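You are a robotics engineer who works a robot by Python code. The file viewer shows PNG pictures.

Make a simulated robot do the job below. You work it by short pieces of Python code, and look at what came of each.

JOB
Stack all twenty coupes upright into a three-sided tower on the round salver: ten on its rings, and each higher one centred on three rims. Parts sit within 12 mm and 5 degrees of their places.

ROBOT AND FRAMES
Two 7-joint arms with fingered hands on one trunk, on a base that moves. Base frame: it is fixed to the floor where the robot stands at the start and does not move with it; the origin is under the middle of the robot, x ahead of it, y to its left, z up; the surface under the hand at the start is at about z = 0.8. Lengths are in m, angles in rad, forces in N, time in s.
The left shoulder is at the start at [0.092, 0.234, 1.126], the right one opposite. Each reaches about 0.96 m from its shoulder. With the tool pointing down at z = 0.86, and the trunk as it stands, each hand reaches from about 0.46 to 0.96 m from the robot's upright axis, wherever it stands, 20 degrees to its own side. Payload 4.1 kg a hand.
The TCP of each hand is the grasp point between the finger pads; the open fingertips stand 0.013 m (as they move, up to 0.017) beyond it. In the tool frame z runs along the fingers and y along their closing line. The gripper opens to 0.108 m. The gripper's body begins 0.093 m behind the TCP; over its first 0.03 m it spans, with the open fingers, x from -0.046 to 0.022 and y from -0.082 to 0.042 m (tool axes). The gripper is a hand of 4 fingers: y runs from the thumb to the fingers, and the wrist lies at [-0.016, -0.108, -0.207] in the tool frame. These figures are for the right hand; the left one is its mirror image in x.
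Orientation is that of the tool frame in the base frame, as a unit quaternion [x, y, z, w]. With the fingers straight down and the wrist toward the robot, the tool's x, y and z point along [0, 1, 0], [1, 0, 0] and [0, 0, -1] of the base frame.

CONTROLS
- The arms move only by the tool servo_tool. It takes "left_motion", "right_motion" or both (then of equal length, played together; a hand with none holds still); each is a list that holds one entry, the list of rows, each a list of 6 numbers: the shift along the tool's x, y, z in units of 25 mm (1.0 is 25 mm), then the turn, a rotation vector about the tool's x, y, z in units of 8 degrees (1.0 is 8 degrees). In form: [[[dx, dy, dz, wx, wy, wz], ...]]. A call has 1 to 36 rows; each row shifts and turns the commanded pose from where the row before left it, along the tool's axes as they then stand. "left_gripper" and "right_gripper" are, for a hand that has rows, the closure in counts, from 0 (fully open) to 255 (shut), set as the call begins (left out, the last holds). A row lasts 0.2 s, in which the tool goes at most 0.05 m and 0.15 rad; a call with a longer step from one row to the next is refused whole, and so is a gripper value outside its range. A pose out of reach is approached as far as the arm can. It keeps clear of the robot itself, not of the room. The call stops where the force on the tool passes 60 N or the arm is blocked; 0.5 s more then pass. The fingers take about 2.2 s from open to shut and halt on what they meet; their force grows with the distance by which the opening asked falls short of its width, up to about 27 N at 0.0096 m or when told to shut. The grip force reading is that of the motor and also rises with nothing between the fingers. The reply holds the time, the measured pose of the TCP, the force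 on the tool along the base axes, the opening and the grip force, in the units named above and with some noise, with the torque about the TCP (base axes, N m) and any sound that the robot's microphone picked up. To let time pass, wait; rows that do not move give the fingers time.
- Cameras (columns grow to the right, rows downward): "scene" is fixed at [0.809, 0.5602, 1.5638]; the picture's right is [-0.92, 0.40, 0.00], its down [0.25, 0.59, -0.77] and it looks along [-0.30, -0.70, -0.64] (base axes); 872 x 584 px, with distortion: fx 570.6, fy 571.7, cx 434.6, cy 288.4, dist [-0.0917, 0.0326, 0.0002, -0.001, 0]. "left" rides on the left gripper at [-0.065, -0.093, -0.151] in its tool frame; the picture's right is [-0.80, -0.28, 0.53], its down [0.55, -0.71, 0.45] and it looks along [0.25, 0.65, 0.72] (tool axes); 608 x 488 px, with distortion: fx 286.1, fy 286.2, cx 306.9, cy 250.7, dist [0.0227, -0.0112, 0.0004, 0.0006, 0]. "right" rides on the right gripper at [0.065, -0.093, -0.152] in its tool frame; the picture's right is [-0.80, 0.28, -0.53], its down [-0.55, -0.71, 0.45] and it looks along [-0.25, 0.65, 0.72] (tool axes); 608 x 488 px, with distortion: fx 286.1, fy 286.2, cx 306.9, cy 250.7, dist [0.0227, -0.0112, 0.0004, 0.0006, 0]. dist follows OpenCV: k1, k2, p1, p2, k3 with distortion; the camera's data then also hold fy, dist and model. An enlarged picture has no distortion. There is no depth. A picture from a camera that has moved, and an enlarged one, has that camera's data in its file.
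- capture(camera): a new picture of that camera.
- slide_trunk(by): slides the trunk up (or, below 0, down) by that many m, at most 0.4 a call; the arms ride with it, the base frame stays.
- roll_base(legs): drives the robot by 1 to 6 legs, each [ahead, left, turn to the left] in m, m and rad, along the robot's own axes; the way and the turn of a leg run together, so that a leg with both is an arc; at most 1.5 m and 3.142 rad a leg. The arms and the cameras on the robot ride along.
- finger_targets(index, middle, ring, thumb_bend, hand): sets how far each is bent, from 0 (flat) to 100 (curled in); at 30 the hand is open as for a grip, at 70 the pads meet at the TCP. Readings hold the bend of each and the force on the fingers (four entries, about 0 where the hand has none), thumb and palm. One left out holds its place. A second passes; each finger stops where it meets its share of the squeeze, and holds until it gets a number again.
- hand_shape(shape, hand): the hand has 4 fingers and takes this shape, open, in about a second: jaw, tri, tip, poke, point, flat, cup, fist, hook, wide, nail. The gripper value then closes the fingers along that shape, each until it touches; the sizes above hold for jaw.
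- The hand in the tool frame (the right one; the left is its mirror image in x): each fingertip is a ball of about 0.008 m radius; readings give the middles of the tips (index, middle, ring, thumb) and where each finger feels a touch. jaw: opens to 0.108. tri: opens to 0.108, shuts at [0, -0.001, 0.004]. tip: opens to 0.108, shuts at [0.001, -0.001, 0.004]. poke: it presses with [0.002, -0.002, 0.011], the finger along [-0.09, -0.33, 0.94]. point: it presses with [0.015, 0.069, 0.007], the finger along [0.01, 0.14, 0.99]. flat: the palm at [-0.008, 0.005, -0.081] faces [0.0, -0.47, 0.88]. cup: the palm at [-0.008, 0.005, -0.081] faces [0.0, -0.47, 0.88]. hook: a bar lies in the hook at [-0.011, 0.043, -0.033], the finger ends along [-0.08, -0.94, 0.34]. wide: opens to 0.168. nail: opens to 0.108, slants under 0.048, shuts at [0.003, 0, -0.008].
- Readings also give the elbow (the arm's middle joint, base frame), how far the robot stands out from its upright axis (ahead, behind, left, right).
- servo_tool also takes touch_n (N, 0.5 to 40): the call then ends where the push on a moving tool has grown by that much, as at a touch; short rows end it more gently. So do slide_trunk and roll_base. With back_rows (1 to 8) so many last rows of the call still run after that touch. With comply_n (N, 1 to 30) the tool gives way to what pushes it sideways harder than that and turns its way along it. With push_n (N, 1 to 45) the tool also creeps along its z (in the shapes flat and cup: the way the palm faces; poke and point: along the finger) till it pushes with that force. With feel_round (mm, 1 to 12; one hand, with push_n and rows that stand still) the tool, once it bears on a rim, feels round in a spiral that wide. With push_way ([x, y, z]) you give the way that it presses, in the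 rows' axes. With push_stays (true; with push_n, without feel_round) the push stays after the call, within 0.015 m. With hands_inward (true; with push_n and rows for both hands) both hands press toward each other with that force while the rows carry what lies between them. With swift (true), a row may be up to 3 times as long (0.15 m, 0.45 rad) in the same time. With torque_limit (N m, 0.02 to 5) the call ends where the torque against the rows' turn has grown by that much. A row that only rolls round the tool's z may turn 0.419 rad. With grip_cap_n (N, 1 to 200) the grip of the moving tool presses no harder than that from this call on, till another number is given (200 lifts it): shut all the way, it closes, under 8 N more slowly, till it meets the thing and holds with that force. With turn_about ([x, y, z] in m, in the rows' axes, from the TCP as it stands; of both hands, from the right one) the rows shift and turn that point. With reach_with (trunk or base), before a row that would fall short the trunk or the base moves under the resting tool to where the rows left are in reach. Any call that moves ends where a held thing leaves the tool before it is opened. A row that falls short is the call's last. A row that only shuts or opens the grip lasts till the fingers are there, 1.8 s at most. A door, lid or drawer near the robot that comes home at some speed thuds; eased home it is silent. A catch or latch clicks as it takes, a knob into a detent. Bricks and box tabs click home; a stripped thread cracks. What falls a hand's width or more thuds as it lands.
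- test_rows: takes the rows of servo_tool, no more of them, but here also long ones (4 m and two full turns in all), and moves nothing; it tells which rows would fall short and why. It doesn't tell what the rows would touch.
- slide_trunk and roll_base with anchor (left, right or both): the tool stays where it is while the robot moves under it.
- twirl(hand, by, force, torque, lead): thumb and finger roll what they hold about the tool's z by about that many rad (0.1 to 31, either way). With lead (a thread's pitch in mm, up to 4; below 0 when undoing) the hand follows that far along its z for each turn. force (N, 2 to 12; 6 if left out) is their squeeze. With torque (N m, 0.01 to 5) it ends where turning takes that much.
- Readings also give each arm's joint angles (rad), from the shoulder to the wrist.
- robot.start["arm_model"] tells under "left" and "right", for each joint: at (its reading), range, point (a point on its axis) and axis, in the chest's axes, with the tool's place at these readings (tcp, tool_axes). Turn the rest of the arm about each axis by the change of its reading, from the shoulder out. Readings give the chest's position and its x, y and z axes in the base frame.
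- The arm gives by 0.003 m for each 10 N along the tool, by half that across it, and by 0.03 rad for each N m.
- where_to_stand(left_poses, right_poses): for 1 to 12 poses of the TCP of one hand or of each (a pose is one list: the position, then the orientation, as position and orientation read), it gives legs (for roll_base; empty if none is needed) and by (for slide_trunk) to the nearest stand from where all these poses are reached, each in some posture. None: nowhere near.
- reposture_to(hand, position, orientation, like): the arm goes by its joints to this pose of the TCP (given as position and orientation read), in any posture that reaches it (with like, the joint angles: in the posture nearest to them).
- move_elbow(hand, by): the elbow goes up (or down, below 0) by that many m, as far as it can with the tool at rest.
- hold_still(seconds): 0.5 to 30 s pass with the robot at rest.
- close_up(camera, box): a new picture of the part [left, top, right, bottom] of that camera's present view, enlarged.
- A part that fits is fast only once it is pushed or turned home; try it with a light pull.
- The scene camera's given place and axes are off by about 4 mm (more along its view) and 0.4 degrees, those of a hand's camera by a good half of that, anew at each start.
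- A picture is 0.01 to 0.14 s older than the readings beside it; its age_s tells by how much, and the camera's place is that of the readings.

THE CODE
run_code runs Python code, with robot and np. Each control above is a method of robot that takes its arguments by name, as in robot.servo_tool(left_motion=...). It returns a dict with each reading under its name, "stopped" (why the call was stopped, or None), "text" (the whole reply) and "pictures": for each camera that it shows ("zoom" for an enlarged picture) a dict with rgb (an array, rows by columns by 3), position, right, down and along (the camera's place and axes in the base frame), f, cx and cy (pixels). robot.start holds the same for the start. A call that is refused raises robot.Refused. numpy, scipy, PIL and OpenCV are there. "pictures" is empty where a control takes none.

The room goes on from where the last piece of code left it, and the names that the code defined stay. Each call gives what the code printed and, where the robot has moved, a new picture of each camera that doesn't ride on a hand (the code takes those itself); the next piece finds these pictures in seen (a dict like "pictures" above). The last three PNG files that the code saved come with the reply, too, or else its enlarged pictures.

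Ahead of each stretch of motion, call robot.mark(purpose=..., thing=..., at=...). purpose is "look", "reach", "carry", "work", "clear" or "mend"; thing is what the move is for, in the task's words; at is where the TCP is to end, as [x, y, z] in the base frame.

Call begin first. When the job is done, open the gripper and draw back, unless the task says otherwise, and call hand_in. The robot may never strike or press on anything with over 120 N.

Request:
begin()

```text
The code runs in /workdir/runs/start0.
time: 0.0
left_position: [0.6743, -0.0151, 1.058]
left_orientation: [0.707, 0.707, 0.001, -0.001]
left_contact_force: [-0.3, 0.1, -0.5]
left_wrist_torque: [0.01, 0.0, -0.03]
left_opening: 0.1076
left_gripper_force: 0.1
left_shape: jaw
left_bend: [30.0, 30.0, 30.0, 30.0]
left_finger forces: [0.0, 0.0, 0.1, 0.0, 0.1, 0.1]
left_fingertips: [[-0.0089, 0.061, 0.0041], [0.0101, 0.0608, 0.0043], [0.028, 0.0618, -0.0001], [0.0075, -0.0606, 0.0022]]
left_joint angles: [1.44, 0.511, -0.901, 1.787, 0.913, -1.833, 1.328]
left_elbow: [0.47, 0.2958, 1.1155]
right_position: [0.3905, -0.4022, 1.0453]
right_orientation: [0.708, 0.707, 0.001, -0.001]
right_contact_force: [0.3, 0.2, 0.1]
right_wrist_torque: [0.02, -0.01, 0.0]
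right_opening: 0.1076
right_gripper_force: 0.1
right_shape: jaw
right_bend: [30.0, 30.0, 30.0, 30.0]
right_finger forces: [0.0, 0.0, 0.1, 0.1, 0.0, 0.0]
right_fingertips: [[0.0094, 0.0615, 0.0044], [-0.0106, 0.0622, 0.0034], [-0.0281, 0.0619, -0.0004], [-0.0068, -0.061, 0.0019]]
right_joint angles: [-0.236, 1.527, 0.813, 2.222, -1.588, 1.513, -2.574]
right_elbow: [0.0617, -0.6239, 1.1141]
trunk travel left (down, up): [-0.615, 0.325]
robot x, y, heading: [-0.0007, 0.0005, 0.005]
stands out: [0.756, 0.289, 0.36, 0.696]
chest position: [0.0032, -0.002, 1.108]
chest axes: [[1.0, 0.0, -0.0033], [0.0, 1.0, 0.0019], [0.0033, -0.0019, 1.0]]
at 0 s; pictures: scene
```

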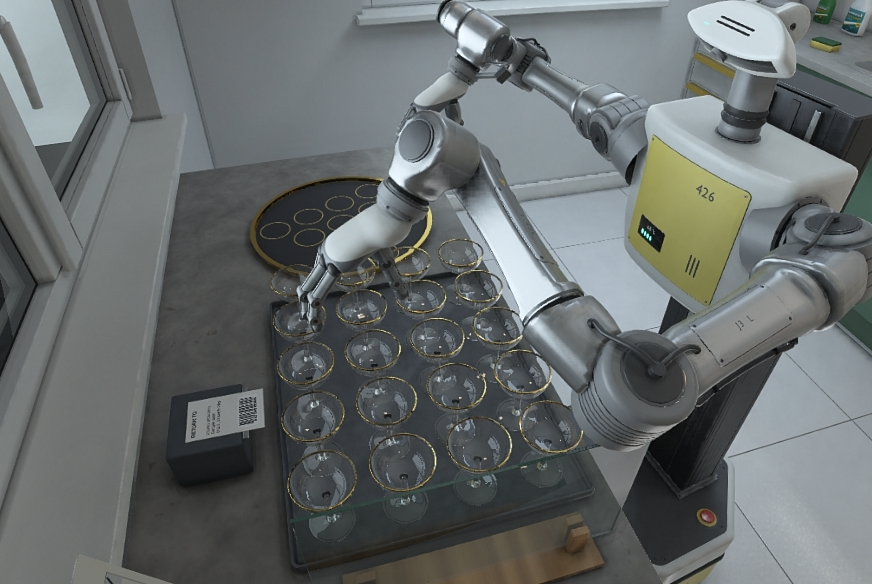

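```python
from PIL import Image
import json
print(robot.start.keys())
print(robot.start['arm_model'])
def sv(p,name,s=1):
    im=Image.fromarray(p['rgb'] if isinstance(p,dict) else p)
    if s!=1: im=im.resize((int(im.width*s),int(im.height*s)),Image.LANCZOS)
    im.save(name)
S0=robot.start['pictures']['scene']
print({k:v for k,v in S0.items() if k!='rgb'})
L0=robot.capture(camera='left')['pictures']['left']
R0=robot.capture(camera='right')['pictures']['right']
for p in (L0,R0): print({k:v for k,v in p.items() if k!='rgb'})
sv(S0,'s0.png',2);sv(L0,'l0.png',2);sv(R0,'r0.png',2)
```

```text
dict_keys(['stopped', 'text', 'time', 'left_position', 'left_orientation', 'left_contact_force', 'left_wrist_torque', 'left_opening', 'left_gripper_force', 'left_shape', 'left_bend', 'left_finger forces', 'left_fingertips', 'left_joint angles', 'left_elbow', 'right_position', 'right_orientation', 'right_contact_force', 'right_wrist_torque', 'right_opening', 'right_gripper_force', 'right_shape', 'right_bend', 'right_finger forces', 'right_fingertips', 'right_joint angles', 'right_elbow', 'trunk travel left (down, up)', 'robot x, y, heading', 'stands out', 'chest position', 'chest axes', 'pictures', 'arm_model'])
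{'left': {'at': [1.44077, 0.51068, -0.90076, 1.78739, 0.91281, -1.83172, 1.32889], 'range': [[-1.15192, 2.96706], [-0.40143, 2.56563], [-2.56563, 2.56563], [0.03491, 2.51327], [-2.86234, 2.86234], [-2.00713, 2.00713], [-3.00197, 3.00197]], 'point': [[0.0663, 0.1677, 0.0002], [0.0878, 0.2358, 0.0182], [0.1992, 0.263, 0.0117], [0.4668, 0.298, 0.0074], [0.5012, 0.2001, 0.0448], [0.5578, 0.0055, 0.1612], [0.5912, 0.0054, 0.1175]], 'axis': [[0.001, -0.9559, -0.2937], [0.1266, -0.2912, 0.9482], [-0.9698, -0.2372, 0.0566], [0.0302, -0.3472, -0.9373], [-0.028, 0.9371, -0.348], [-0.772, -0.2414, -0.588], [-0.6063, 0.0019, 0.7953]], 'slides': [False, False, False, False, False, False, False], 'tcp': [0.6672, -0.0112, -0.0451], 'tool_axes': [[-0.0004, 1.0, -0.0027], [1.0, 0.0004, 0.0056], [0.0056, -0.0027, -1.0]]}, 'right': {'at': [-0.23527, 1.52804, 0.81385, 2.22198, -1.5886, 1.51372, -2.57436], 'range': [[-1.15192, 2.96706], [-0.40143, 2.56563], [-2.56563, 2.56563], [0.03491, 2.51327], [-2.86234, 2.86234], [-2.00713, 2.00713], [-3.00197, 3.00197]], 'point': [[0.0663, -0.1636, 0.0008], [0.0612, -0.237, 0.0015], [0.0522, -0.3514, -0.0022], [0.0573, -0.6211, 0.0068], [0.1455, -0.5909, 0.0656], [0.2756, -0.4152, 0.1483], [0.309, -0.4153, 0.1046]], 'axis': [[-0.001, -0.9548, 0.2973], [-0.9732, 0.0693, 0.2194], [-0.0783, -0.9964, -0.0323], [-0.5589, 0.017, 0.829], [0.7041, 0.5379, 0.4636], [-0.428, 0.8424, -0.3274], [0.6059, -0.0013, -0.7956]], 'slides': [False, False, False, False, False, False, False], 'tcp': [0.3849, -0.3994, -0.0581], 'tool_axes': [[-0.0007, 1.0, -0.0022], [1.0, 0.0007, 0.0051], [0.0051, -0.0022, -1.0]]}}
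{'position': array([0.809 , 0.5602, 1.5638]), 'right': array([-0.9186,  0.3951,  0.    ]), 'down': array([ 0.2534,  0.5892, -0.7672]), 'along': array([-0.3031, -0.7048, -0.6414]), 'f': 570.6, 'cx': 434.6, 'cy': 288.4, 'fy': 571.7, 'dist': array([-0.0917,  0.0326,  0.0002, -0.001 ,  0.    ]), 'model': 'radial', 'age_s': 0.058}
{'position': array([ 0.58  , -0.0796,  1.209 ]), 'right': array([-0.2831, -0.7973, -0.5332]), 'down': array([-0.7069,  0.5491, -0.4458]), 'along': array([ 0.6481,  0.2506, -0.7191]), 'f': 286.1, 'cx': 306.9, 'cy': 250.7, 'fy': 286.2, 'dist': array([ 0.0227, -0.0112,  0.0004,  0.0006,  0.    ]), 'model': 'radial', 'age_s': 0.035}
{'position': array([ 0.2995, -0.3397,  1.1967]), 'right': array([ 0.2843, -0.7991,  0.5297]), 'down': array([-0.7063, -0.5482, -0.4479]), 'along': array([ 0.6483, -0.2468, -0.7203]), 'f': 286.1, 'cx': 306.9, 'cy': 250.7, 'fy': 286.2, 'dist': array([ 0.0227, -0.0112,  0.0004,  0.0006,  0.    ]), 'model': 'radial', 'age_s': 0.05}
at 0 s; pictures: s0.png, l0.png, r0.png
```

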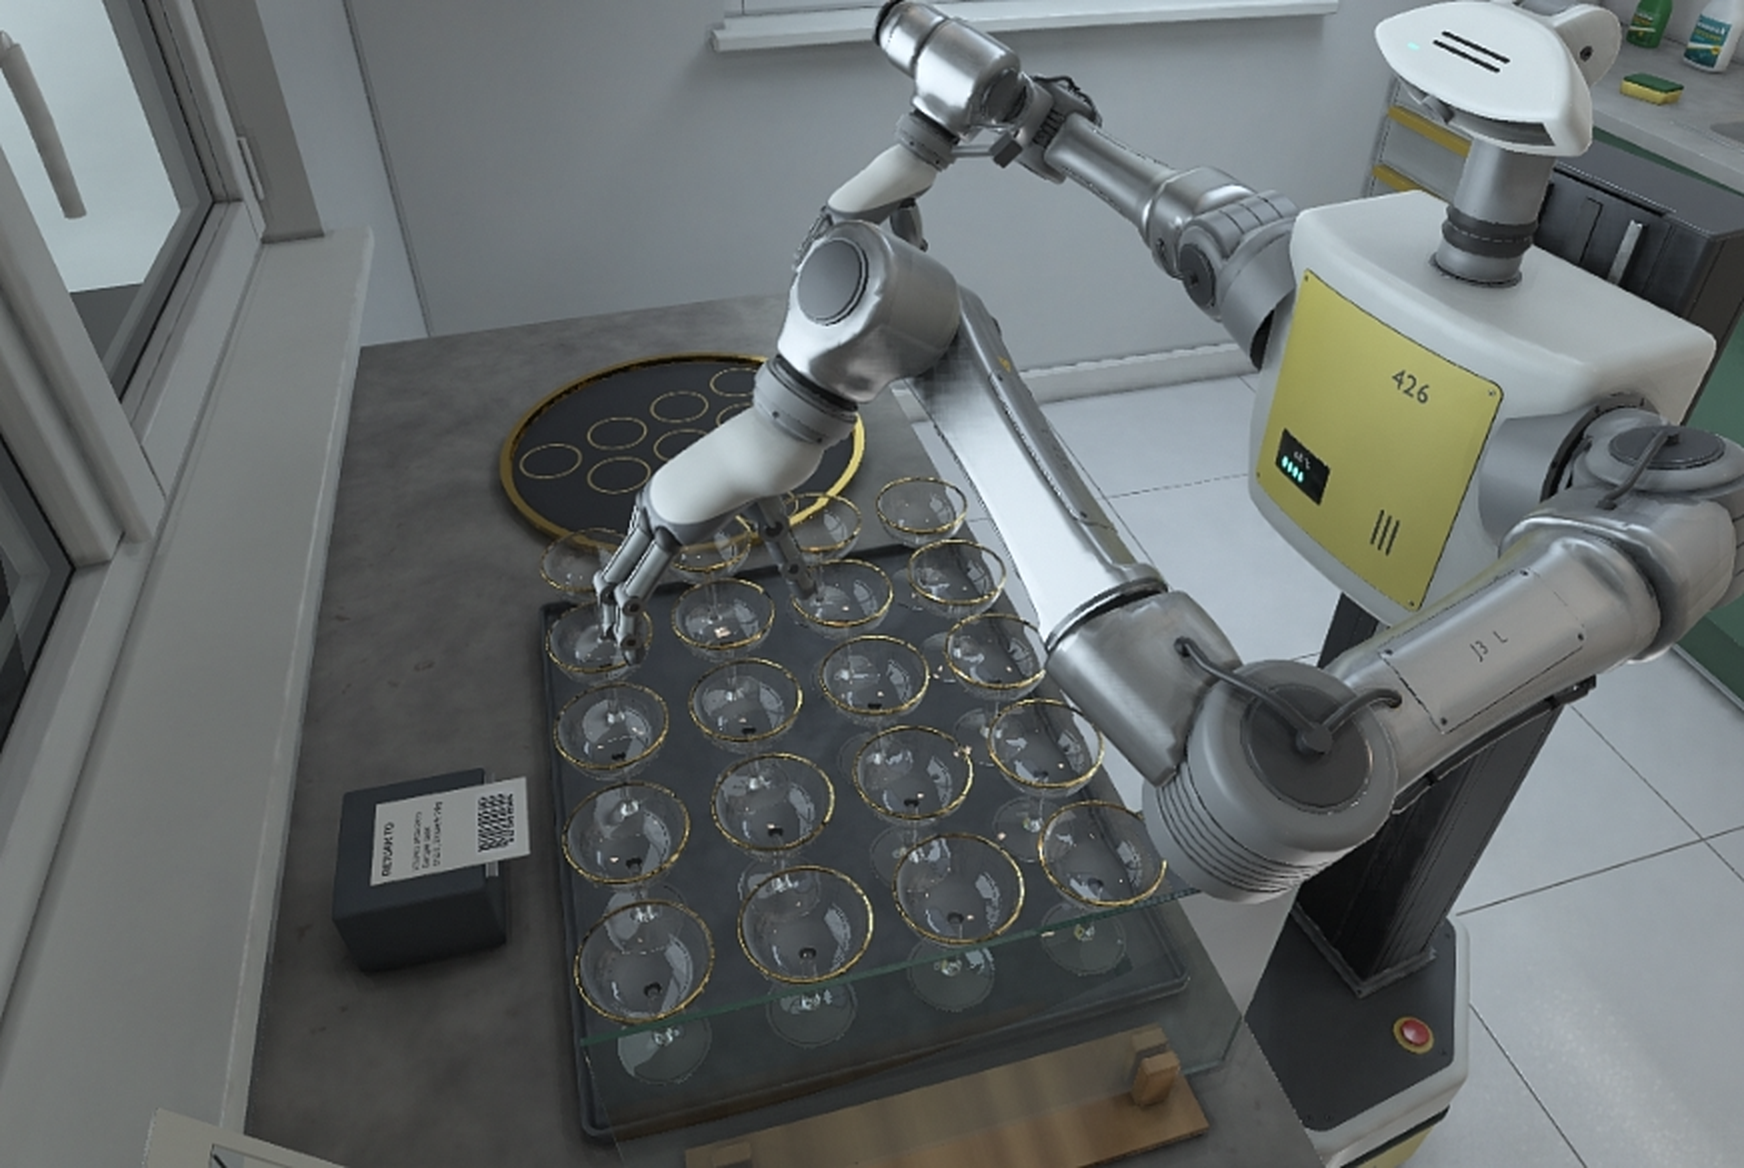

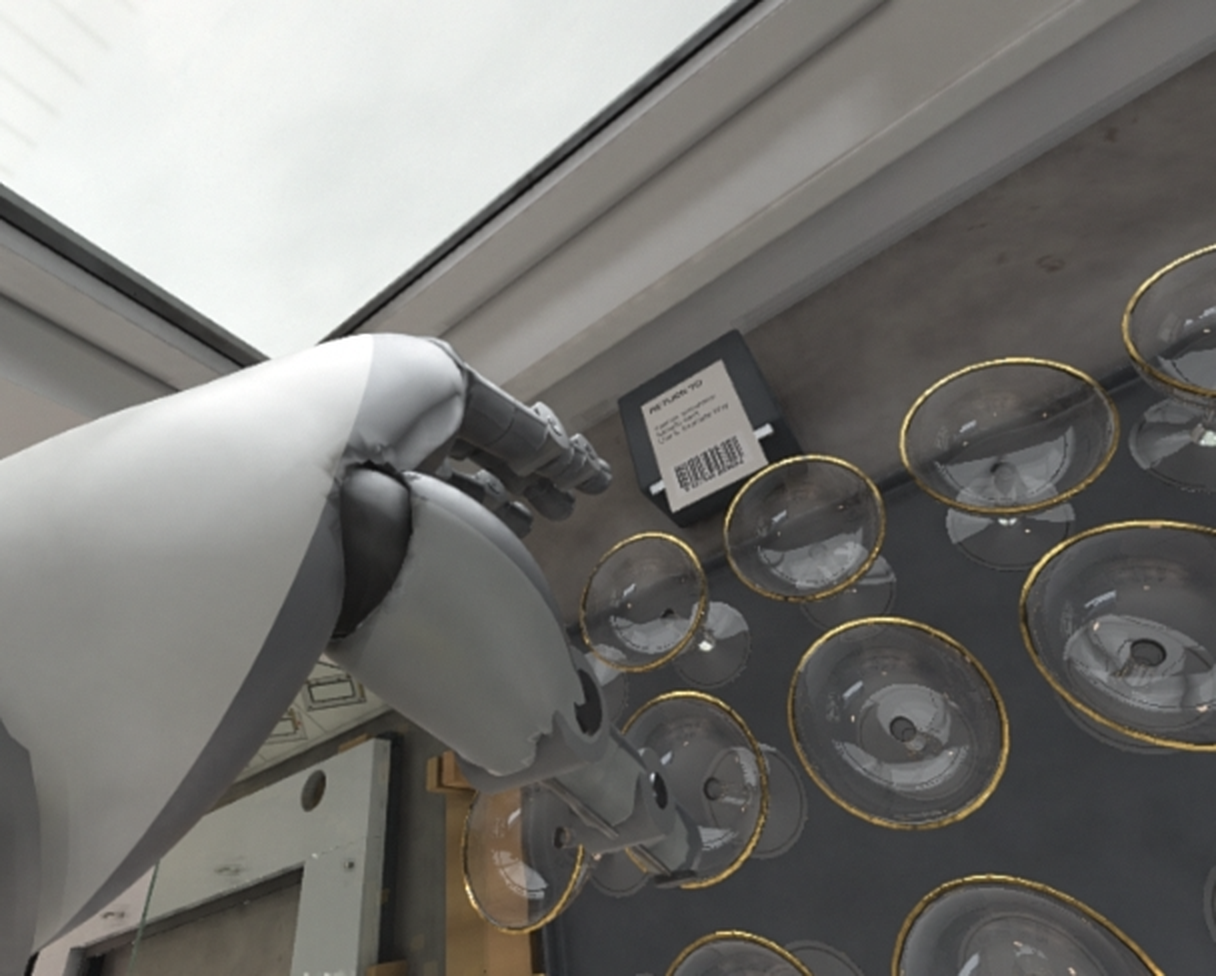

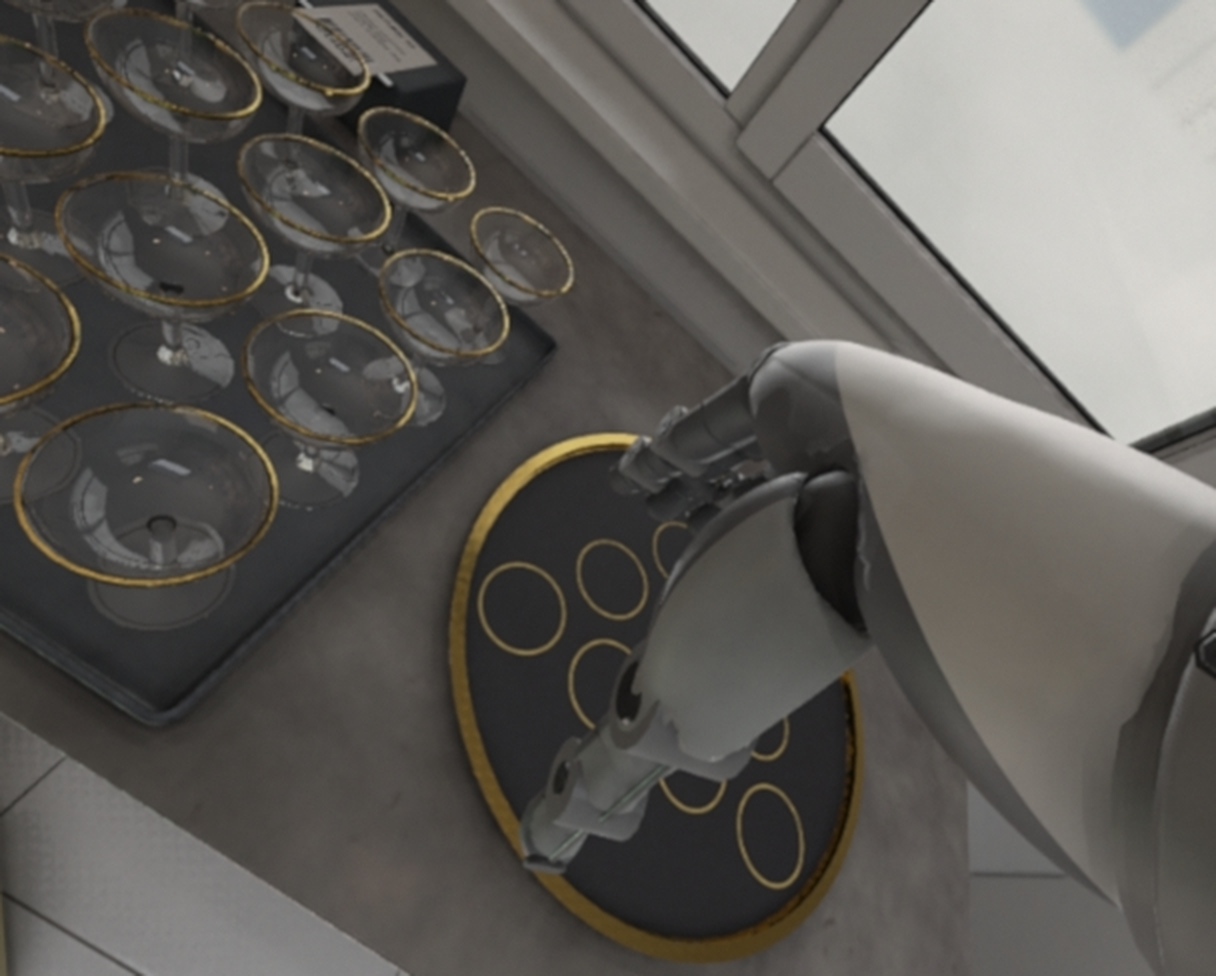

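```python
Z={}
def cu(cam,box):
    r=robot.close_up(camera=cam,box=box)
    return r['pictures']['zoom']
Z['a']=cu('scene',[260,370,460,570])
Z['b']=cu('scene',[420,350,660,584])
Z['c']=cu('scene',[240,160,520,350])
for k,p in Z.items():
    print(p['rgb'].shape,{kk:v for kk,v in p.items() if kk!='rgb'}); sv(p,f'z{k}.png')
```

```text
(583, 872, 3) {'position': array([0.809 , 0.5602, 1.5638]), 'right': array([-0.9186,  0.3951,  0.    ]), 'down': array([ 0.2534,  0.5892, -0.7672]), 'along': array([-0.3031, -0.7048, -0.6414]), 'f': 1605.0, 'cx': 651.5, 'cy': -229.7, 'age_s': 0.058}
(583, 872, 3) {'position': array([0.809 , 0.5602, 1.5638]), 'right': array([-0.9186,  0.3951,  0.    ]), 'down': array([ 0.2534,  0.5892, -0.7672]), 'along': array([-0.3031, -0.7048, -0.6414]), 'f': 1362.3, 'cx': 174.1, 'cy': -147.1, 'age_s': 0.058}
(583, 872, 3) {'position': array([0.809 , 0.5602, 1.5638]), 'right': array([-0.9186,  0.3951,  0.    ]), 'down': array([ 0.2534,  0.5892, -0.7672]), 'along': array([-0.3031, -0.7048, -0.6414]), 'f': 1732.1, 'cx': 604.8, 'cy': 394.7, 'age_s': 0.058}
at 0 s; pictures: za.png, zb.png, zc.png
```

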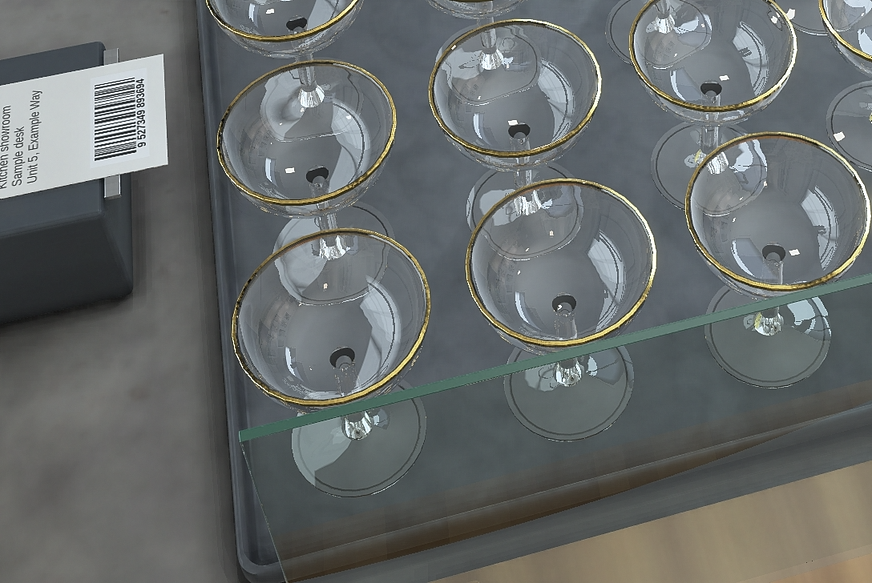

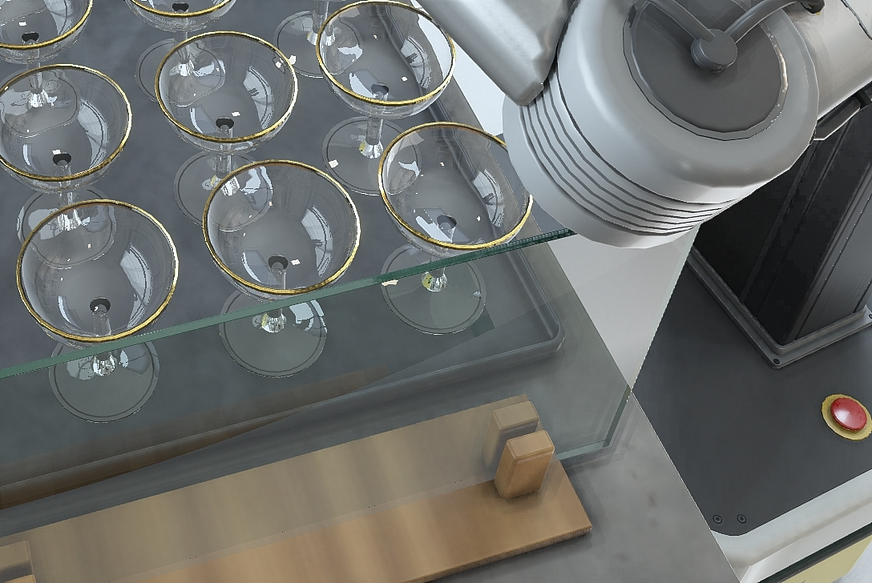

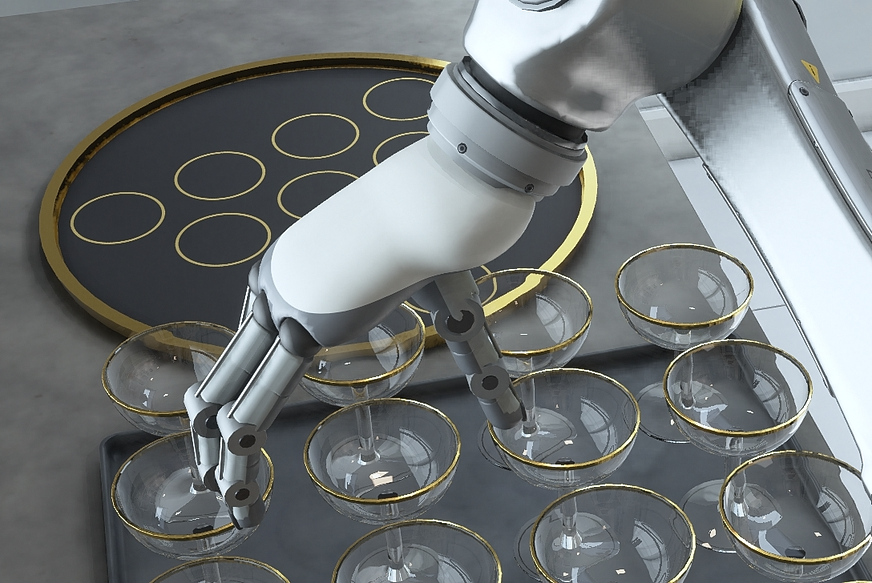

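```python
import cv2
from scipy.optimize import least_squares
from scipy.spatial.transform import Rotation as Rot
from scipy import ndimage as ndi
np.set_printoptions(precision=4,suppress=True,linewidth=160)
def camR(p): 
    M=np.array([p['right'],p['down'],p['along']],float)
    u,s,vt=np.linalg.svd(M); return u@vt
def proj(p,X):
    X=np.atleast_2d(X); c=(X-p['position'])@camR(p).T
    x=c[:,0]/c[:,2]; y=c[:,1]/c[:,2]
    if 'dist' in p and p['dist'] is not None:
        k1,k2,p1,p2,k3=p['dist']; r2=x*x+y*y; d=1+k1*r2+k2*r2**2+k3*r2**3
        x,y=x*d+2*p1*x*y+p2*(r2+2*x*x), y*d+p1*(r2+2*y*y)+2*p2*x*y
    return np.c_[p['f']*x+p['cx'],p.get('fy',p['f'])*y+p['cy']]
def rays(p,uv):
    uv=np.atleast_2d(np.array(uv,float))
    K=np.array([[p['f'],0,p['cx']],[0,p.get('fy',p['f']),p['cy']],[0,0,1]])
    d=np.array(p['dist'],float) if 'dist' in p else np.zeros(5)
    n=cv2.undistortPointsIter(uv.reshape(-1,1,2),K,d,None,None,(3,50,1e-9)).reshape(-1,2)
    v=np.c_[n,np.ones(len(n))]@camR(p); return v/np.linalg.norm(v,axis=1)[:,None]
def onz(p,uv,z):
    v=rays(p,uv); t=(z-p['position'][2])/v[:,2]; return p['position']+v*t[:,None]
def tri(obs):
    A=np.zeros((3,3));b=np.zeros(3)
    for p,uv in obs:
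        v=rays(p,uv)[0]; M=np.eye(3)-np.outer(v,v); A+=M; b+=M@p['position']
    X=np.linalg.solve(A,b)
    return X,[np.linalg.norm(np.cross(rays(p,uv)[0],X-p['position'])) for p,uv in obs]
sc=np.array([[(645,961), (806,923), (959,888), (1103,853)],[(626,832), (773,801), (913,772), (1045,743)],[(612,725), (746,699), (874,674), (995,651)],[(599,638), (723,614), (842,593), (957,572)],[(590,560), (705,540), (815,522), (921,506)]])/2-0.25
print(tri([(S0,sc[4,3]),(R0,np.array([146,493])/2)]))
print(tri([(S0,sc[4,2]),(R0,np.array([330,376])/2)]))
print(tri([(S0,sc[4,0]),(R0,np.array([522,253])/2)]))
print(tri([(S0,sc[0,0]),(L0,np.array([645,601])/2)]))
print(tri([(S0,sc[1,0]),(L0,np.array([805,528])/2)]))
print(tri([(S0,sc[1,1]),(L0,np.array([899,723])/2)]))
print('tray corner',tri([(S0,np.array([541,607])/2),(R0,np.array([553,345])/2)]))
print('ring',tri([(S0,np.array([735,382])/2),(R0,np.array([770,836])/2)]))
```

```text
(array([ 0.4095, -0.2376,  0.9084]), [np.float64(0.002197686026658919), np.float64(0.002197686026658951)])
(array([ 0.515 , -0.2532,  0.9098]), [np.float64(0.0006547912475816259), np.float64(0.0006547912475816237)])
(array([ 0.7254, -0.2839,  0.9093]), [np.float64(0.0007574084104487616), np.float64(0.000757408410448892)])
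(array([0.797 , 0.0689, 0.8259]), [np.float64(0.01988404715613505), np.float64(0.01988404715613515)])
(array([ 0.7804, -0.0626,  0.8179]), [np.float64(0.02272380740890941), np.float64(0.02272380740890964)])
(array([ 0.6515, -0.0495,  0.7983]), [np.float64(0.014005769549004038), np.float64(0.014005769549004253)])
tray corner (array([ 0.774 , -0.3476,  0.8149]), [np.float64(0.0010958480777617714), np.float64(0.0010958480777615962)])
ring (array([ 0.4515, -0.7141,  0.7985]), [np.float64(0.002348284401399892), np.float64(0.002348284401399978)])
at 0 s; pictures: none, as the robot has not moved
```

```python
C0=np.array([onz(S0,sc[i],0.909) for i in range(5)])
print(C0[...,:2].reshape(5,8))
print(onz(L0,np.array([[645,601],[805,528],[1008,435],[899,723]])/2,0.909))
def gold(p):
    a=p['rgb'].astype(float)
    g=(a[...,0]+a[...,1])/2-a[...,2]
    return g
def circ(c,r,n=120,nrm=None):
    t=np.linspace(0,2*np.pi,n,endpoint=False)
    P=np.c_[r*np.cos(t),r*np.sin(t),0*t]
    if nrm is not None: P[:,2]=P[:,0]*nrm[0]+P[:,1]*nrm[1]
    return P+np.array(c)
def edgepts(p,c,r,w=4,thr=18,n=120,nrm=None):
    g=ndi.gaussian_filter(gold(p),0.6)
    uv=proj(p,circ(c,r,n,nrm)); t=np.roll(uv,-1,0)-np.roll(uv,1,0); t/=np.linalg.norm(t,axis=1)[:,None]
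    nn=np.c_[t[:,1],-t[:,0]]; s=np.arange(-w,w+.01,0.25); out=[]
    H,W=g.shape
    for a,b in zip(uv,nn):
        q=a+s[:,None]*b
        if q[:,0].min()<0 or q[:,1].min()<0 or q[:,0].max()>W-1 or q[:,1].max()>H-1: continue
        v=ndi.map_coordinates(g,[q[:,1],q[:,0]],order=1)
        i=v.argmax(); base=v.min()
        if v[i]-base<thr or i==0 or i==len(s)-1: continue
        ww=np.clip(v-(base+v[i])/2,0,None)
        lab,_=ndi.label(ww>0); ww=ww*(lab==lab[i])
        if ww[0]>0 or ww[-1]>0: continue
        out.append(a+b*(ww@s)/ww.sum())
    return np.array(out).reshape(-1,2)
def fitz(p,c,r,ws=(6,4,3),fixr=False,thr=18):
    c=np.array(c,float)
    for w in ws:
        e=edgepts(p,c,r,w,thr)
        if len(e)<15: return None
        P=onz(p,e,c[2])[:,:2]
        f=lambda x: np.linalg.norm(P-x[:2],axis=1)-(r if fixr else x[2])
        s=least_squares(f,[c[0],c[1],r],loss='cauchy',f_scale=0.0006)
        c[:2]=s.x[:2]
        if not fixr: r=s.x[2]
    return c,r,len(e),np.median(abs(s.fun))
def overlay(p,circs,name,s=2,col=(0,255,0)):
    im=cv2.resize(p['rgb'],None,fx=s,fy=s,interpolation=cv2.INTER_CUBIC).copy()
    for c,r in circs:
        if (np.array(c)-p['position'])@p['along']<0.03: continue
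        for u in (proj(p,circ(c,r,36))+.5)*s-.5:
            if abs(u).max()<5000: cv2.circle(im,(int(round(u[0])),int(round(u[1]))),1,col,-1)
    Image.fromarray(im).save(name)
for nm,p in (('S',S0),('L',L0),('R',R0)):
  for i in range(5):
    for j in range(4):
        f=fitz(p,C0[i,j],0.044)
        if f and f[2]>50: print(nm,i,j,f[0],round(f[1],4),f[2],round(f[3],5))
```

```text
[[ 0.7844  0.1369  0.6786  0.1507  0.5735  0.1662  0.4681  0.1808]
 [ 0.7699  0.0311  0.6641  0.0454  0.5591  0.0608  0.4542  0.0749]
 [ 0.7545 -0.0742  0.6493 -0.0599  0.5447 -0.0456  0.4415 -0.0305]
 [ 0.7412 -0.1764  0.6352 -0.1641  0.5304 -0.1492  0.4244 -0.1351]
 [ 0.725  -0.2832  0.6192 -0.2697  0.515  -0.2549  0.4115 -0.2383]]
[[ 0.7653  0.0304  0.909 ]
 [ 0.7504 -0.0762  0.909 ]
 [ 0.736  -0.1833  0.909 ]
 [ 0.6416 -0.0621  0.909 ]]
S 0 0 [0.7844 0.1345 0.909 ] 0.0437 62 7e-05
S 0 1 [0.6789 0.1494 0.909 ] 0.0435 91 7e-05
S 0 2 [0.5735 0.164  0.909 ] 0.0435 63 9e-05
S 0 3 [0.4683 0.179  0.909 ] 0.0433 81 0.0001
S 1 0 [0.7696 0.0293 0.909 ] 0.0436 61 0.00014
S 1 1 [0.6643 0.0441 0.909 ] 0.0435 70 0.00016
S 1 2 [0.559  0.0588 0.909 ] 0.0435 67 0.00013
S 1 3 [0.4535 0.0735 0.909 ] 0.0434 79 0.00019
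S 2 1 [ 0.6498 -0.0613  0.909 ] 0.0435 72 0.00012
S 2 2 [ 0.5444 -0.0466  0.909 ] 0.0435 75 0.00015
S 2 3 [ 0.4391 -0.0315  0.909 ] 0.0432 61 0.00015
S 3 1 [ 0.6352 -0.1669  0.909 ] 0.0437 59 0.00018
S 3 2 [ 0.5297 -0.1521  0.909 ] 0.0435 72 0.00015
S 3 3 [ 0.4247 -0.1367  0.909 ] 0.0433 71 0.00033
L 1 0 [0.7702 0.034  0.909 ] 0.0448 80 0.0002
L 1 1 [0.6618 0.0484 0.909 ] 0.0446 80 8e-05
L 2 0 [ 0.7554 -0.074   0.909 ] 0.0447 107 0.00013
L 2 1 [ 0.6472 -0.0595  0.909 ] 0.0446 120 7e-05
L 3 0 [ 0.7406 -0.1819  0.909 ] 0.0447 110 0.0001
L 3 1 [ 0.6326 -0.1673  0.909 ] 0.0445 72 7e-05
R 3 1 [ 0.6409 -0.1613  0.909 ] 0.0444 53 0.00016
R 3 2 [ 0.5344 -0.1466  0.909 ] 0.0442 82 0.00013
R 4 1 [ 0.625  -0.2682  0.909 ] 0.0441 57 0.00019
R 4 2 [ 0.5186 -0.2533  0.909 ] 0.0441 84 0.00016
R 4 3 [ 0.4122 -0.2382  0.909 ] 0.044 95 8e-05
at 0 s; pictures: none, as the robot has not moved
```

```python
tilesS=[cu('scene',b) for b in ([250,400,430,520],[410,370,590,490],[250,290,430,410],[380,270,560,390],[250,220,430,340],[350,220,530,340],[240,165,380,260],[310,165,450,260])]
tilesL=[cu('left',b) for b in ([280,200,460,345],[380,290,560,435],[430,150,608,295],[220,340,400,485])]
tilesR=[cu('right',b) for b in ([0,150,180,295],[100,100,280,245],[0,0,200,160],[150,30,330,175],[210,220,390,365],[280,340,460,485])]
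sv(tilesS[6],'a.png');sv(tilesR[4],'b.png');sv(tilesR[1],'c.png')
for t in tilesS+tilesL+tilesR: print(t['position'],t['along'],t['f'],t['rgb'].shape)
```

```text
[0.809  0.5602 1.5638] [-0.3031 -0.7048 -0.6414] 2670.6 (583, 872, 3)
[0.809  0.5602 1.5638] [-0.3031 -0.7048 -0.6414] 2700.7 (583, 872, 3)
[0.809  0.5602 1.5638] [-0.3031 -0.7048 -0.6414] 2729.3 (583, 872, 3)
[0.809  0.5602 1.5638] [-0.3031 -0.7048 -0.6414] 2746.3 (583, 872, 3)
[0.809  0.5602 1.5638] [-0.3031 -0.7048 -0.6414] 2737.2 (583, 872, 3)
[0.809  0.5602 1.5638] [-0.3031 -0.7048 -0.6414] 2754.3 (583, 872, 3)
[0.809  0.5602 1.5638] [-0.3031 -0.7048 -0.6414] 3447.0 (583, 872, 3)
[0.809  0.5602 1.5638] [-0.3031 -0.7048 -0.6414] 3472.0 (583, 872, 3)
[ 0.58   -0.0796  1.209 ] [ 0.6481  0.2506 -0.7191] 961.7 (486, 608, 3)
[ 0.58   -0.0796  1.209 ] [ 0.6481  0.2506 -0.7191] 967.8 (486, 608, 3)
[ 0.58   -0.0796  1.209 ] [ 0.6481  0.2506 -0.7191] 965.0 (486, 608, 3)
[ 0.58   -0.0796  1.209 ] [ 0.6481  0.2506 -0.7191] 970.7 (486, 608, 3)
[ 0.2995 -0.3397  1.1967] [ 0.6483 -0.2468 -0.7203] 964.5 (486, 608, 3)
[ 0.2995 -0.3397  1.1967] [ 0.6483 -0.2468 -0.7203] 965.0 (486, 608, 3)
[ 0.2995 -0.3397  1.1967] [ 0.6483 -0.2468 -0.7203] 864.7 (486, 608, 3)
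[ 0.2995 -0.3397  1.1967] [ 0.6483 -0.2468 -0.7203] 970.0 (486, 608, 3)
[ 0.2995 -0.3397  1.1967] [ 0.6483 -0.2468 -0.7203] 962.8 (486, 608, 3)
[ 0.2995 -0.3397  1.1967] [ 0.6483 -0.2468 -0.7203] 972.2 (486, 608, 3)
at 0 s; pictures: a.png, b.png, c.png
```

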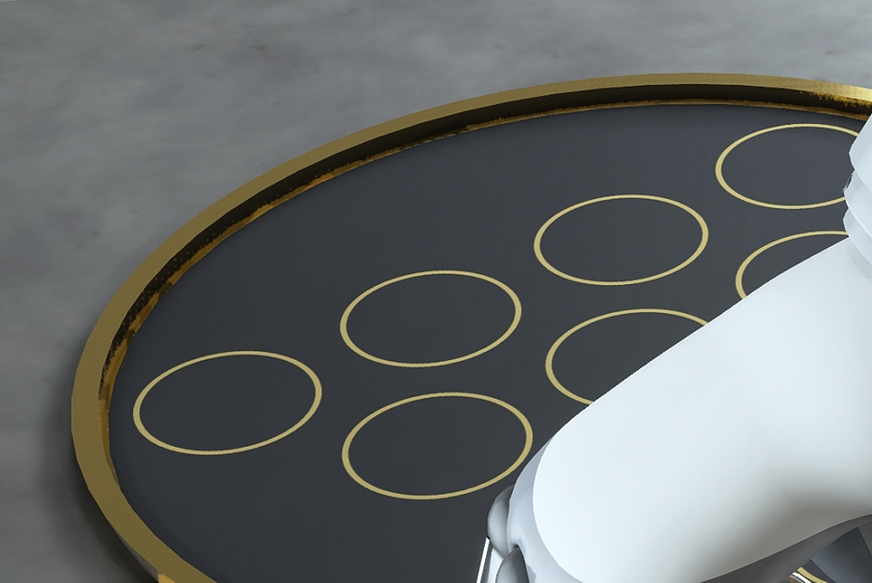

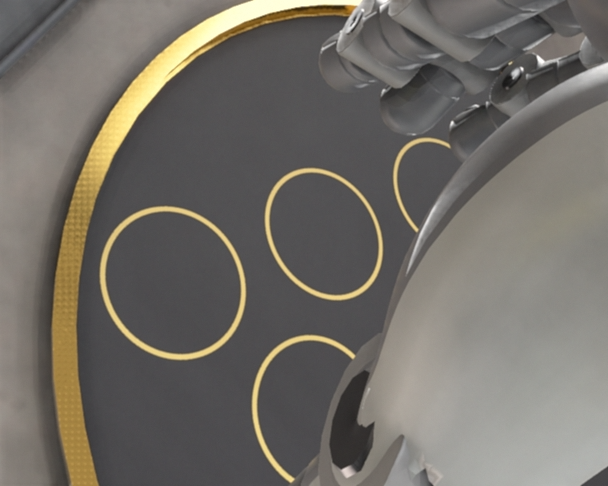

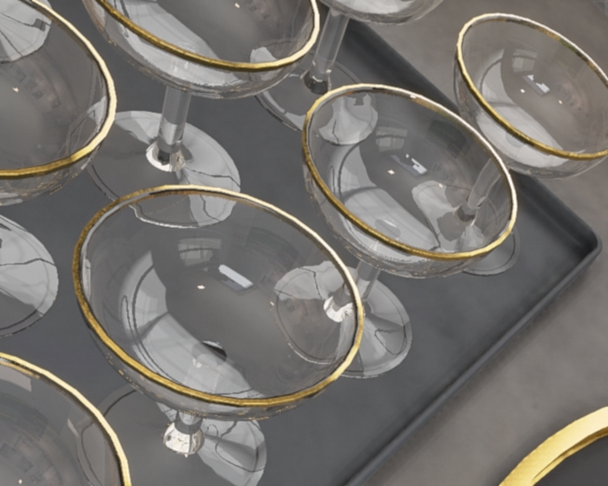

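```python
rs=onz(tilesS[6],[(227,402),(430,318),(621,240),(797,165),(437,445)],0.803)
print(rs, np.linalg.norm(np.diff(rs[:4],axis=0),axis=1))
print(onz(R0,np.array([(522,608),(612,579),(770,836)])/2,0.803))
for c in rs: print(fitz(tilesS[6],c,0.037,ws=(20,10,8)))
# lattice: corner A (far), along a -> B, along b -> C
def lattice(cx,cy,th,pitch):
    a=np.array([np.cos(th),np.sin(th)])*pitch; b=np.array([np.cos(th-np.pi/3),np.sin(th-np.pi/3)])*pitch
    return {(i,j):np.array([cx,cy])+(i-1)*a+(j-1)*b for i in range(4) for j in range(4-i)}
d=rs[3]-rs[0]; th=np.arctan2(d[1],d[0]); pit=np.linalg.norm(d)/3
print(np.degrees(th),pit)
cen=rs[1][:2]+(rs[4]-rs[0])[:2]
LT=lattice(*cen,th,pit); print(LT)
```

```text
[[ 0.7136 -0.6241  0.803 ]
 [ 0.6261 -0.6523  0.803 ]
 [ 0.5383 -0.6799  0.803 ]
 [ 0.4513 -0.7095  0.803 ]
 [ 0.6451 -0.5625  0.803 ]] [0.092  0.092  0.0919]
[[ 0.5084 -0.4375  0.803 ]
 [ 0.577  -0.4999  0.803 ]
 [ 0.4481 -0.7071  0.803 ]]
(array([ 0.7134, -0.6245,  0.803 ]), np.float64(0.03489802875042273), 120, np.float64(1.5808782705215713e-05))
(array([ 0.6258, -0.6527,  0.803 ]), np.float64(0.034890277399325584), 120, np.float64(8.431384057460203e-05))
(array([ 0.538, -0.681,  0.803]), np.float64(0.03487953490018428), 120, np.float64(9.393967623118685e-05))
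(array([ 0.4504, -0.7092,  0.803 ]), np.float64(0.0348749068477061), 88, np.float64(3.089763917986377e-05))
(array([ 0.6449, -0.563 ,  0.803 ]), np.float64(0.034906665805894396), 120, np.float64(9.468052989793779e-05))
-161.96458744890302 0.09197960718839353
{(0, 0): array([ 0.7134, -0.6238]), (0, 1): array([ 0.645 , -0.5623]), (0, 2): array([ 0.5766, -0.5008]), (0, 3): array([ 0.5082, -0.4393]), (1, 0): array([ 0.6259, -0.6522]), (1, 1): array([ 0.5575, -0.5907]), (1, 2): array([ 0.4891, -0.5292]), (2, 0): array([ 0.5385, -0.6807]), (2, 1): array([ 0.4701, -0.6192]), (3, 0): array([ 0.451 , -0.7092])}
at 0 s; pictures: none, as the robot has not moved
```

```python
def corr(p,d):
    # d: 3 shift (camera axes), 3 rotvec (camera axes)
    q=dict(p); R=camR(p)
    q['position']=np.array(p['position'])+d[:3]@R
    R2=Rot.from_rotvec(d[3:]).as_matrix().T@R
    q['right'],q['down'],q['along']=R2
    return q
obs=[]
for cam,tiles in (('S',tilesS),('L',tilesL),('R',tilesR)):
    for t in tiles:
        k=t['f']/ (570 if cam=='S' else 286)
        items=[(('g',i,j),C0[i,j]+[0,-0.0015,0],0.044) for i in range(5) for j in range(4)]+[(('r',)+ij,np.r_[c,0.803],0.0349) for ij,c in LT.items()]
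        for key,c,r in items:
            uv=proj(t,circ(c,r,12)); H,W=t['rgb'].shape[:2]
            if ((uv[:,0]>0)&(uv[:,0]<W)&(uv[:,1]>0)&(uv[:,1]<H)).sum()<6: continue
            f=fitz(t,c,r,ws=(7*k,4*k,2.5*k),thr=25)
            if f and f[2]>55 and abs(f[1]-r)<0.002 and f[3]<0.0004:
                e=edgepts(t,f[0],f[1],2.5*k,25)
                obs.append((cam,t,key,e))
print(len(obs),[(o[0],)+o[2] for o in obs])
def unpack(x):
    return dict(S=x[0:6],L=x[6:12],R=x[12:18]),x[18],x[19],x[20],x[21],x[22:26],x[26:].reshape(5,4,2)
def res(x):
    D,zg,rg,zr,rr,lat,G=unpack(x); LL=lattice(*lat); out=[]
    for cam,t,key,e in obs:
        q=corr(t,D[cam])
        if key[0]=='g': c=G[key[1],key[2]];z=zg;r=rg
        else: c=LL[key[1:]];z=zr;r=rr
        P=onz(q,e[::2],z)[:,:2]
        rr_=(np.linalg.norm(P-c,axis=1)-r)/0.0005
        out.append(np.sign(rr_)*np.sqrt(np.log1p(rr_**2*4))/2)
    out.append(D['S']/np.r_[.003,.003,.006,[np.radians(.3)]*3])
    for k in 'LR': out.append(D[k]/np.r_[.0018,.0018,.003,[np.radians(.2)]*3])
    out.append(((G-C0[...,:2])/0.05).ravel())
    return np.concatenate(out)
x0=np.r_[np.zeros(18),0.912,0.044,0.803,0.035,cen,th,pit,(C0[...,:2]+[0,-0.0015]).ravel()]
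s=least_squares(res,x0,x_scale=0.001,max_nfev=40)
D,zg,rg,zr,rr,lat,G=unpack(s.x)
print(s.cost,len(s.fun));print(D);print(zg,rg,zr,rr,lat);print(G.reshape(5,8))
print(np.sqrt(np.diag(np.linalg.inv(s.jac.T@s.jac)))[:30])
```

```text
62 [('S', 'g', 0, 0), ('S', 'g', 0, 1), ('S', 'g', 1, 0), ('S', 'g', 1, 1), ('S', 'g', 0, 2), ('S', 'g', 0, 3), ('S', 'g', 1, 2), ('S', 'g', 1, 3), ('S', 'g', 1, 1), ('S', 'g', 2, 0), ('S', 'g', 2, 1), ('S', 'g', 3, 0), ('S', 'g', 3, 1), ('S', 'g', 1, 2), ('S', 'g', 1, 3), ('S', 'g', 2, 2), ('S', 'g', 2, 3), ('S', 'g', 3, 2), ('S', 'g', 3, 3), ('S', 'g', 3, 0), ('S', 'g', 3, 1), ('S', 'g', 4, 0), ('S', 'r', 0, 0), ('S', 'r', 0, 1), ('S', 'g', 2, 2), ('S', 'g', 2, 3), ('S', 'g', 3, 1), ('S', 'g', 3, 2), ('S', 'g', 3, 3), ('S', 'g', 4, 2), ('S', 'g', 4, 3), ('S', 'r', 0, 0), ('S', 'r', 0, 1), ('S', 'r', 1, 0), ('S', 'r', 1, 1), ('S', 'r', 2, 0), ('S', 'r', 3, 0), ('S', 'r', 0, 1), ('S', 'r', 1, 0), ('S', 'r', 1, 1), ('S', 'r', 2, 0), ('S', 'r', 3, 0), ('L', 'g', 1, 0), ('L', 'g', 2, 0), ('L', 'g', 2, 1), ('L', 'g', 3, 0), ('L', 'g', 1, 1), ('R', 'g', 4, 2), ('R', 'g', 4, 3), ('R', 'g', 4, 0), ('R', 'g', 4, 1), ('R', 'g', 4, 2), ('R', 'g', 2, 1), ('R', 'g', 3, 1), ('R', 'g', 3, 2), ('R', 'g', 3, 0), ('R', 'g', 4, 0), ('R', 'g', 4, 1), ('R', 'r', 0, 2), ('R', 'r', 0, 3), ('R', 'r', 1, 2), ('R', 'r', 3, 0)]
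163.29775928124337 2985
{'S': array([ 0.0019, -0.0021,  0.004 ,  0.0027, -0.0006,  0.0002]), 'L': array([ 0.0004, -0.0008,  0.0037, -0.0002,  0.0055,  0.0025]), 'R': array([-0.0005, -0.0005, -0.0022, -0.001 ,  0.004 , -0.008 ])}
0.9149334470528341 0.04326017800197636 0.8101712685540122 0.03475370822120736 [ 0.5553 -0.589  -2.8277  0.0916]
[[ 0.7805  0.1336  0.6759  0.1482  0.5713  0.1628  0.4667  0.1774]
 [ 0.766   0.0291  0.6613  0.0437  0.5567  0.0583  0.4522  0.0728]
 [ 0.7514 -0.0755  0.6467 -0.061   0.5422 -0.0464  0.4375 -0.0317]
 [ 0.7368 -0.1801  0.6322 -0.1655  0.5276 -0.1509  0.4231 -0.1363]
 [ 0.7223 -0.2848  0.6176 -0.2701  0.5131 -0.2556  0.4085 -0.241 ]]
[0.0019 0.0019 0.0041 0.0004 0.0015 0.0012 0.0014 0.0013 0.0017 0.002  0.0016 0.0017 0.0014 0.0016 0.0018 0.0011 0.0011 0.0014 0.002  0.0002 0.0024 0.0002
 0.0019 0.0023 0.0019 0.0004 0.0021 0.0019 0.0018 0.0019]
at 0 s; pictures: none, as the robot has not moved
```

```python
t1=cu('scene',[285,445,375,550]); t2=cu('right',[110,145,220,260]); t3=cu('right',[35,0,140,125])
for t,n in ((t1,'a'),(t2,'b'),(t3,'c')): sv(t,n+'.png',1.6); print(t['rgb'].shape)
```

```text
(583, 872, 3)
(486, 608, 3)
(486, 608, 3)
at 0 s; pictures: a.png, b.png, c.png
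```

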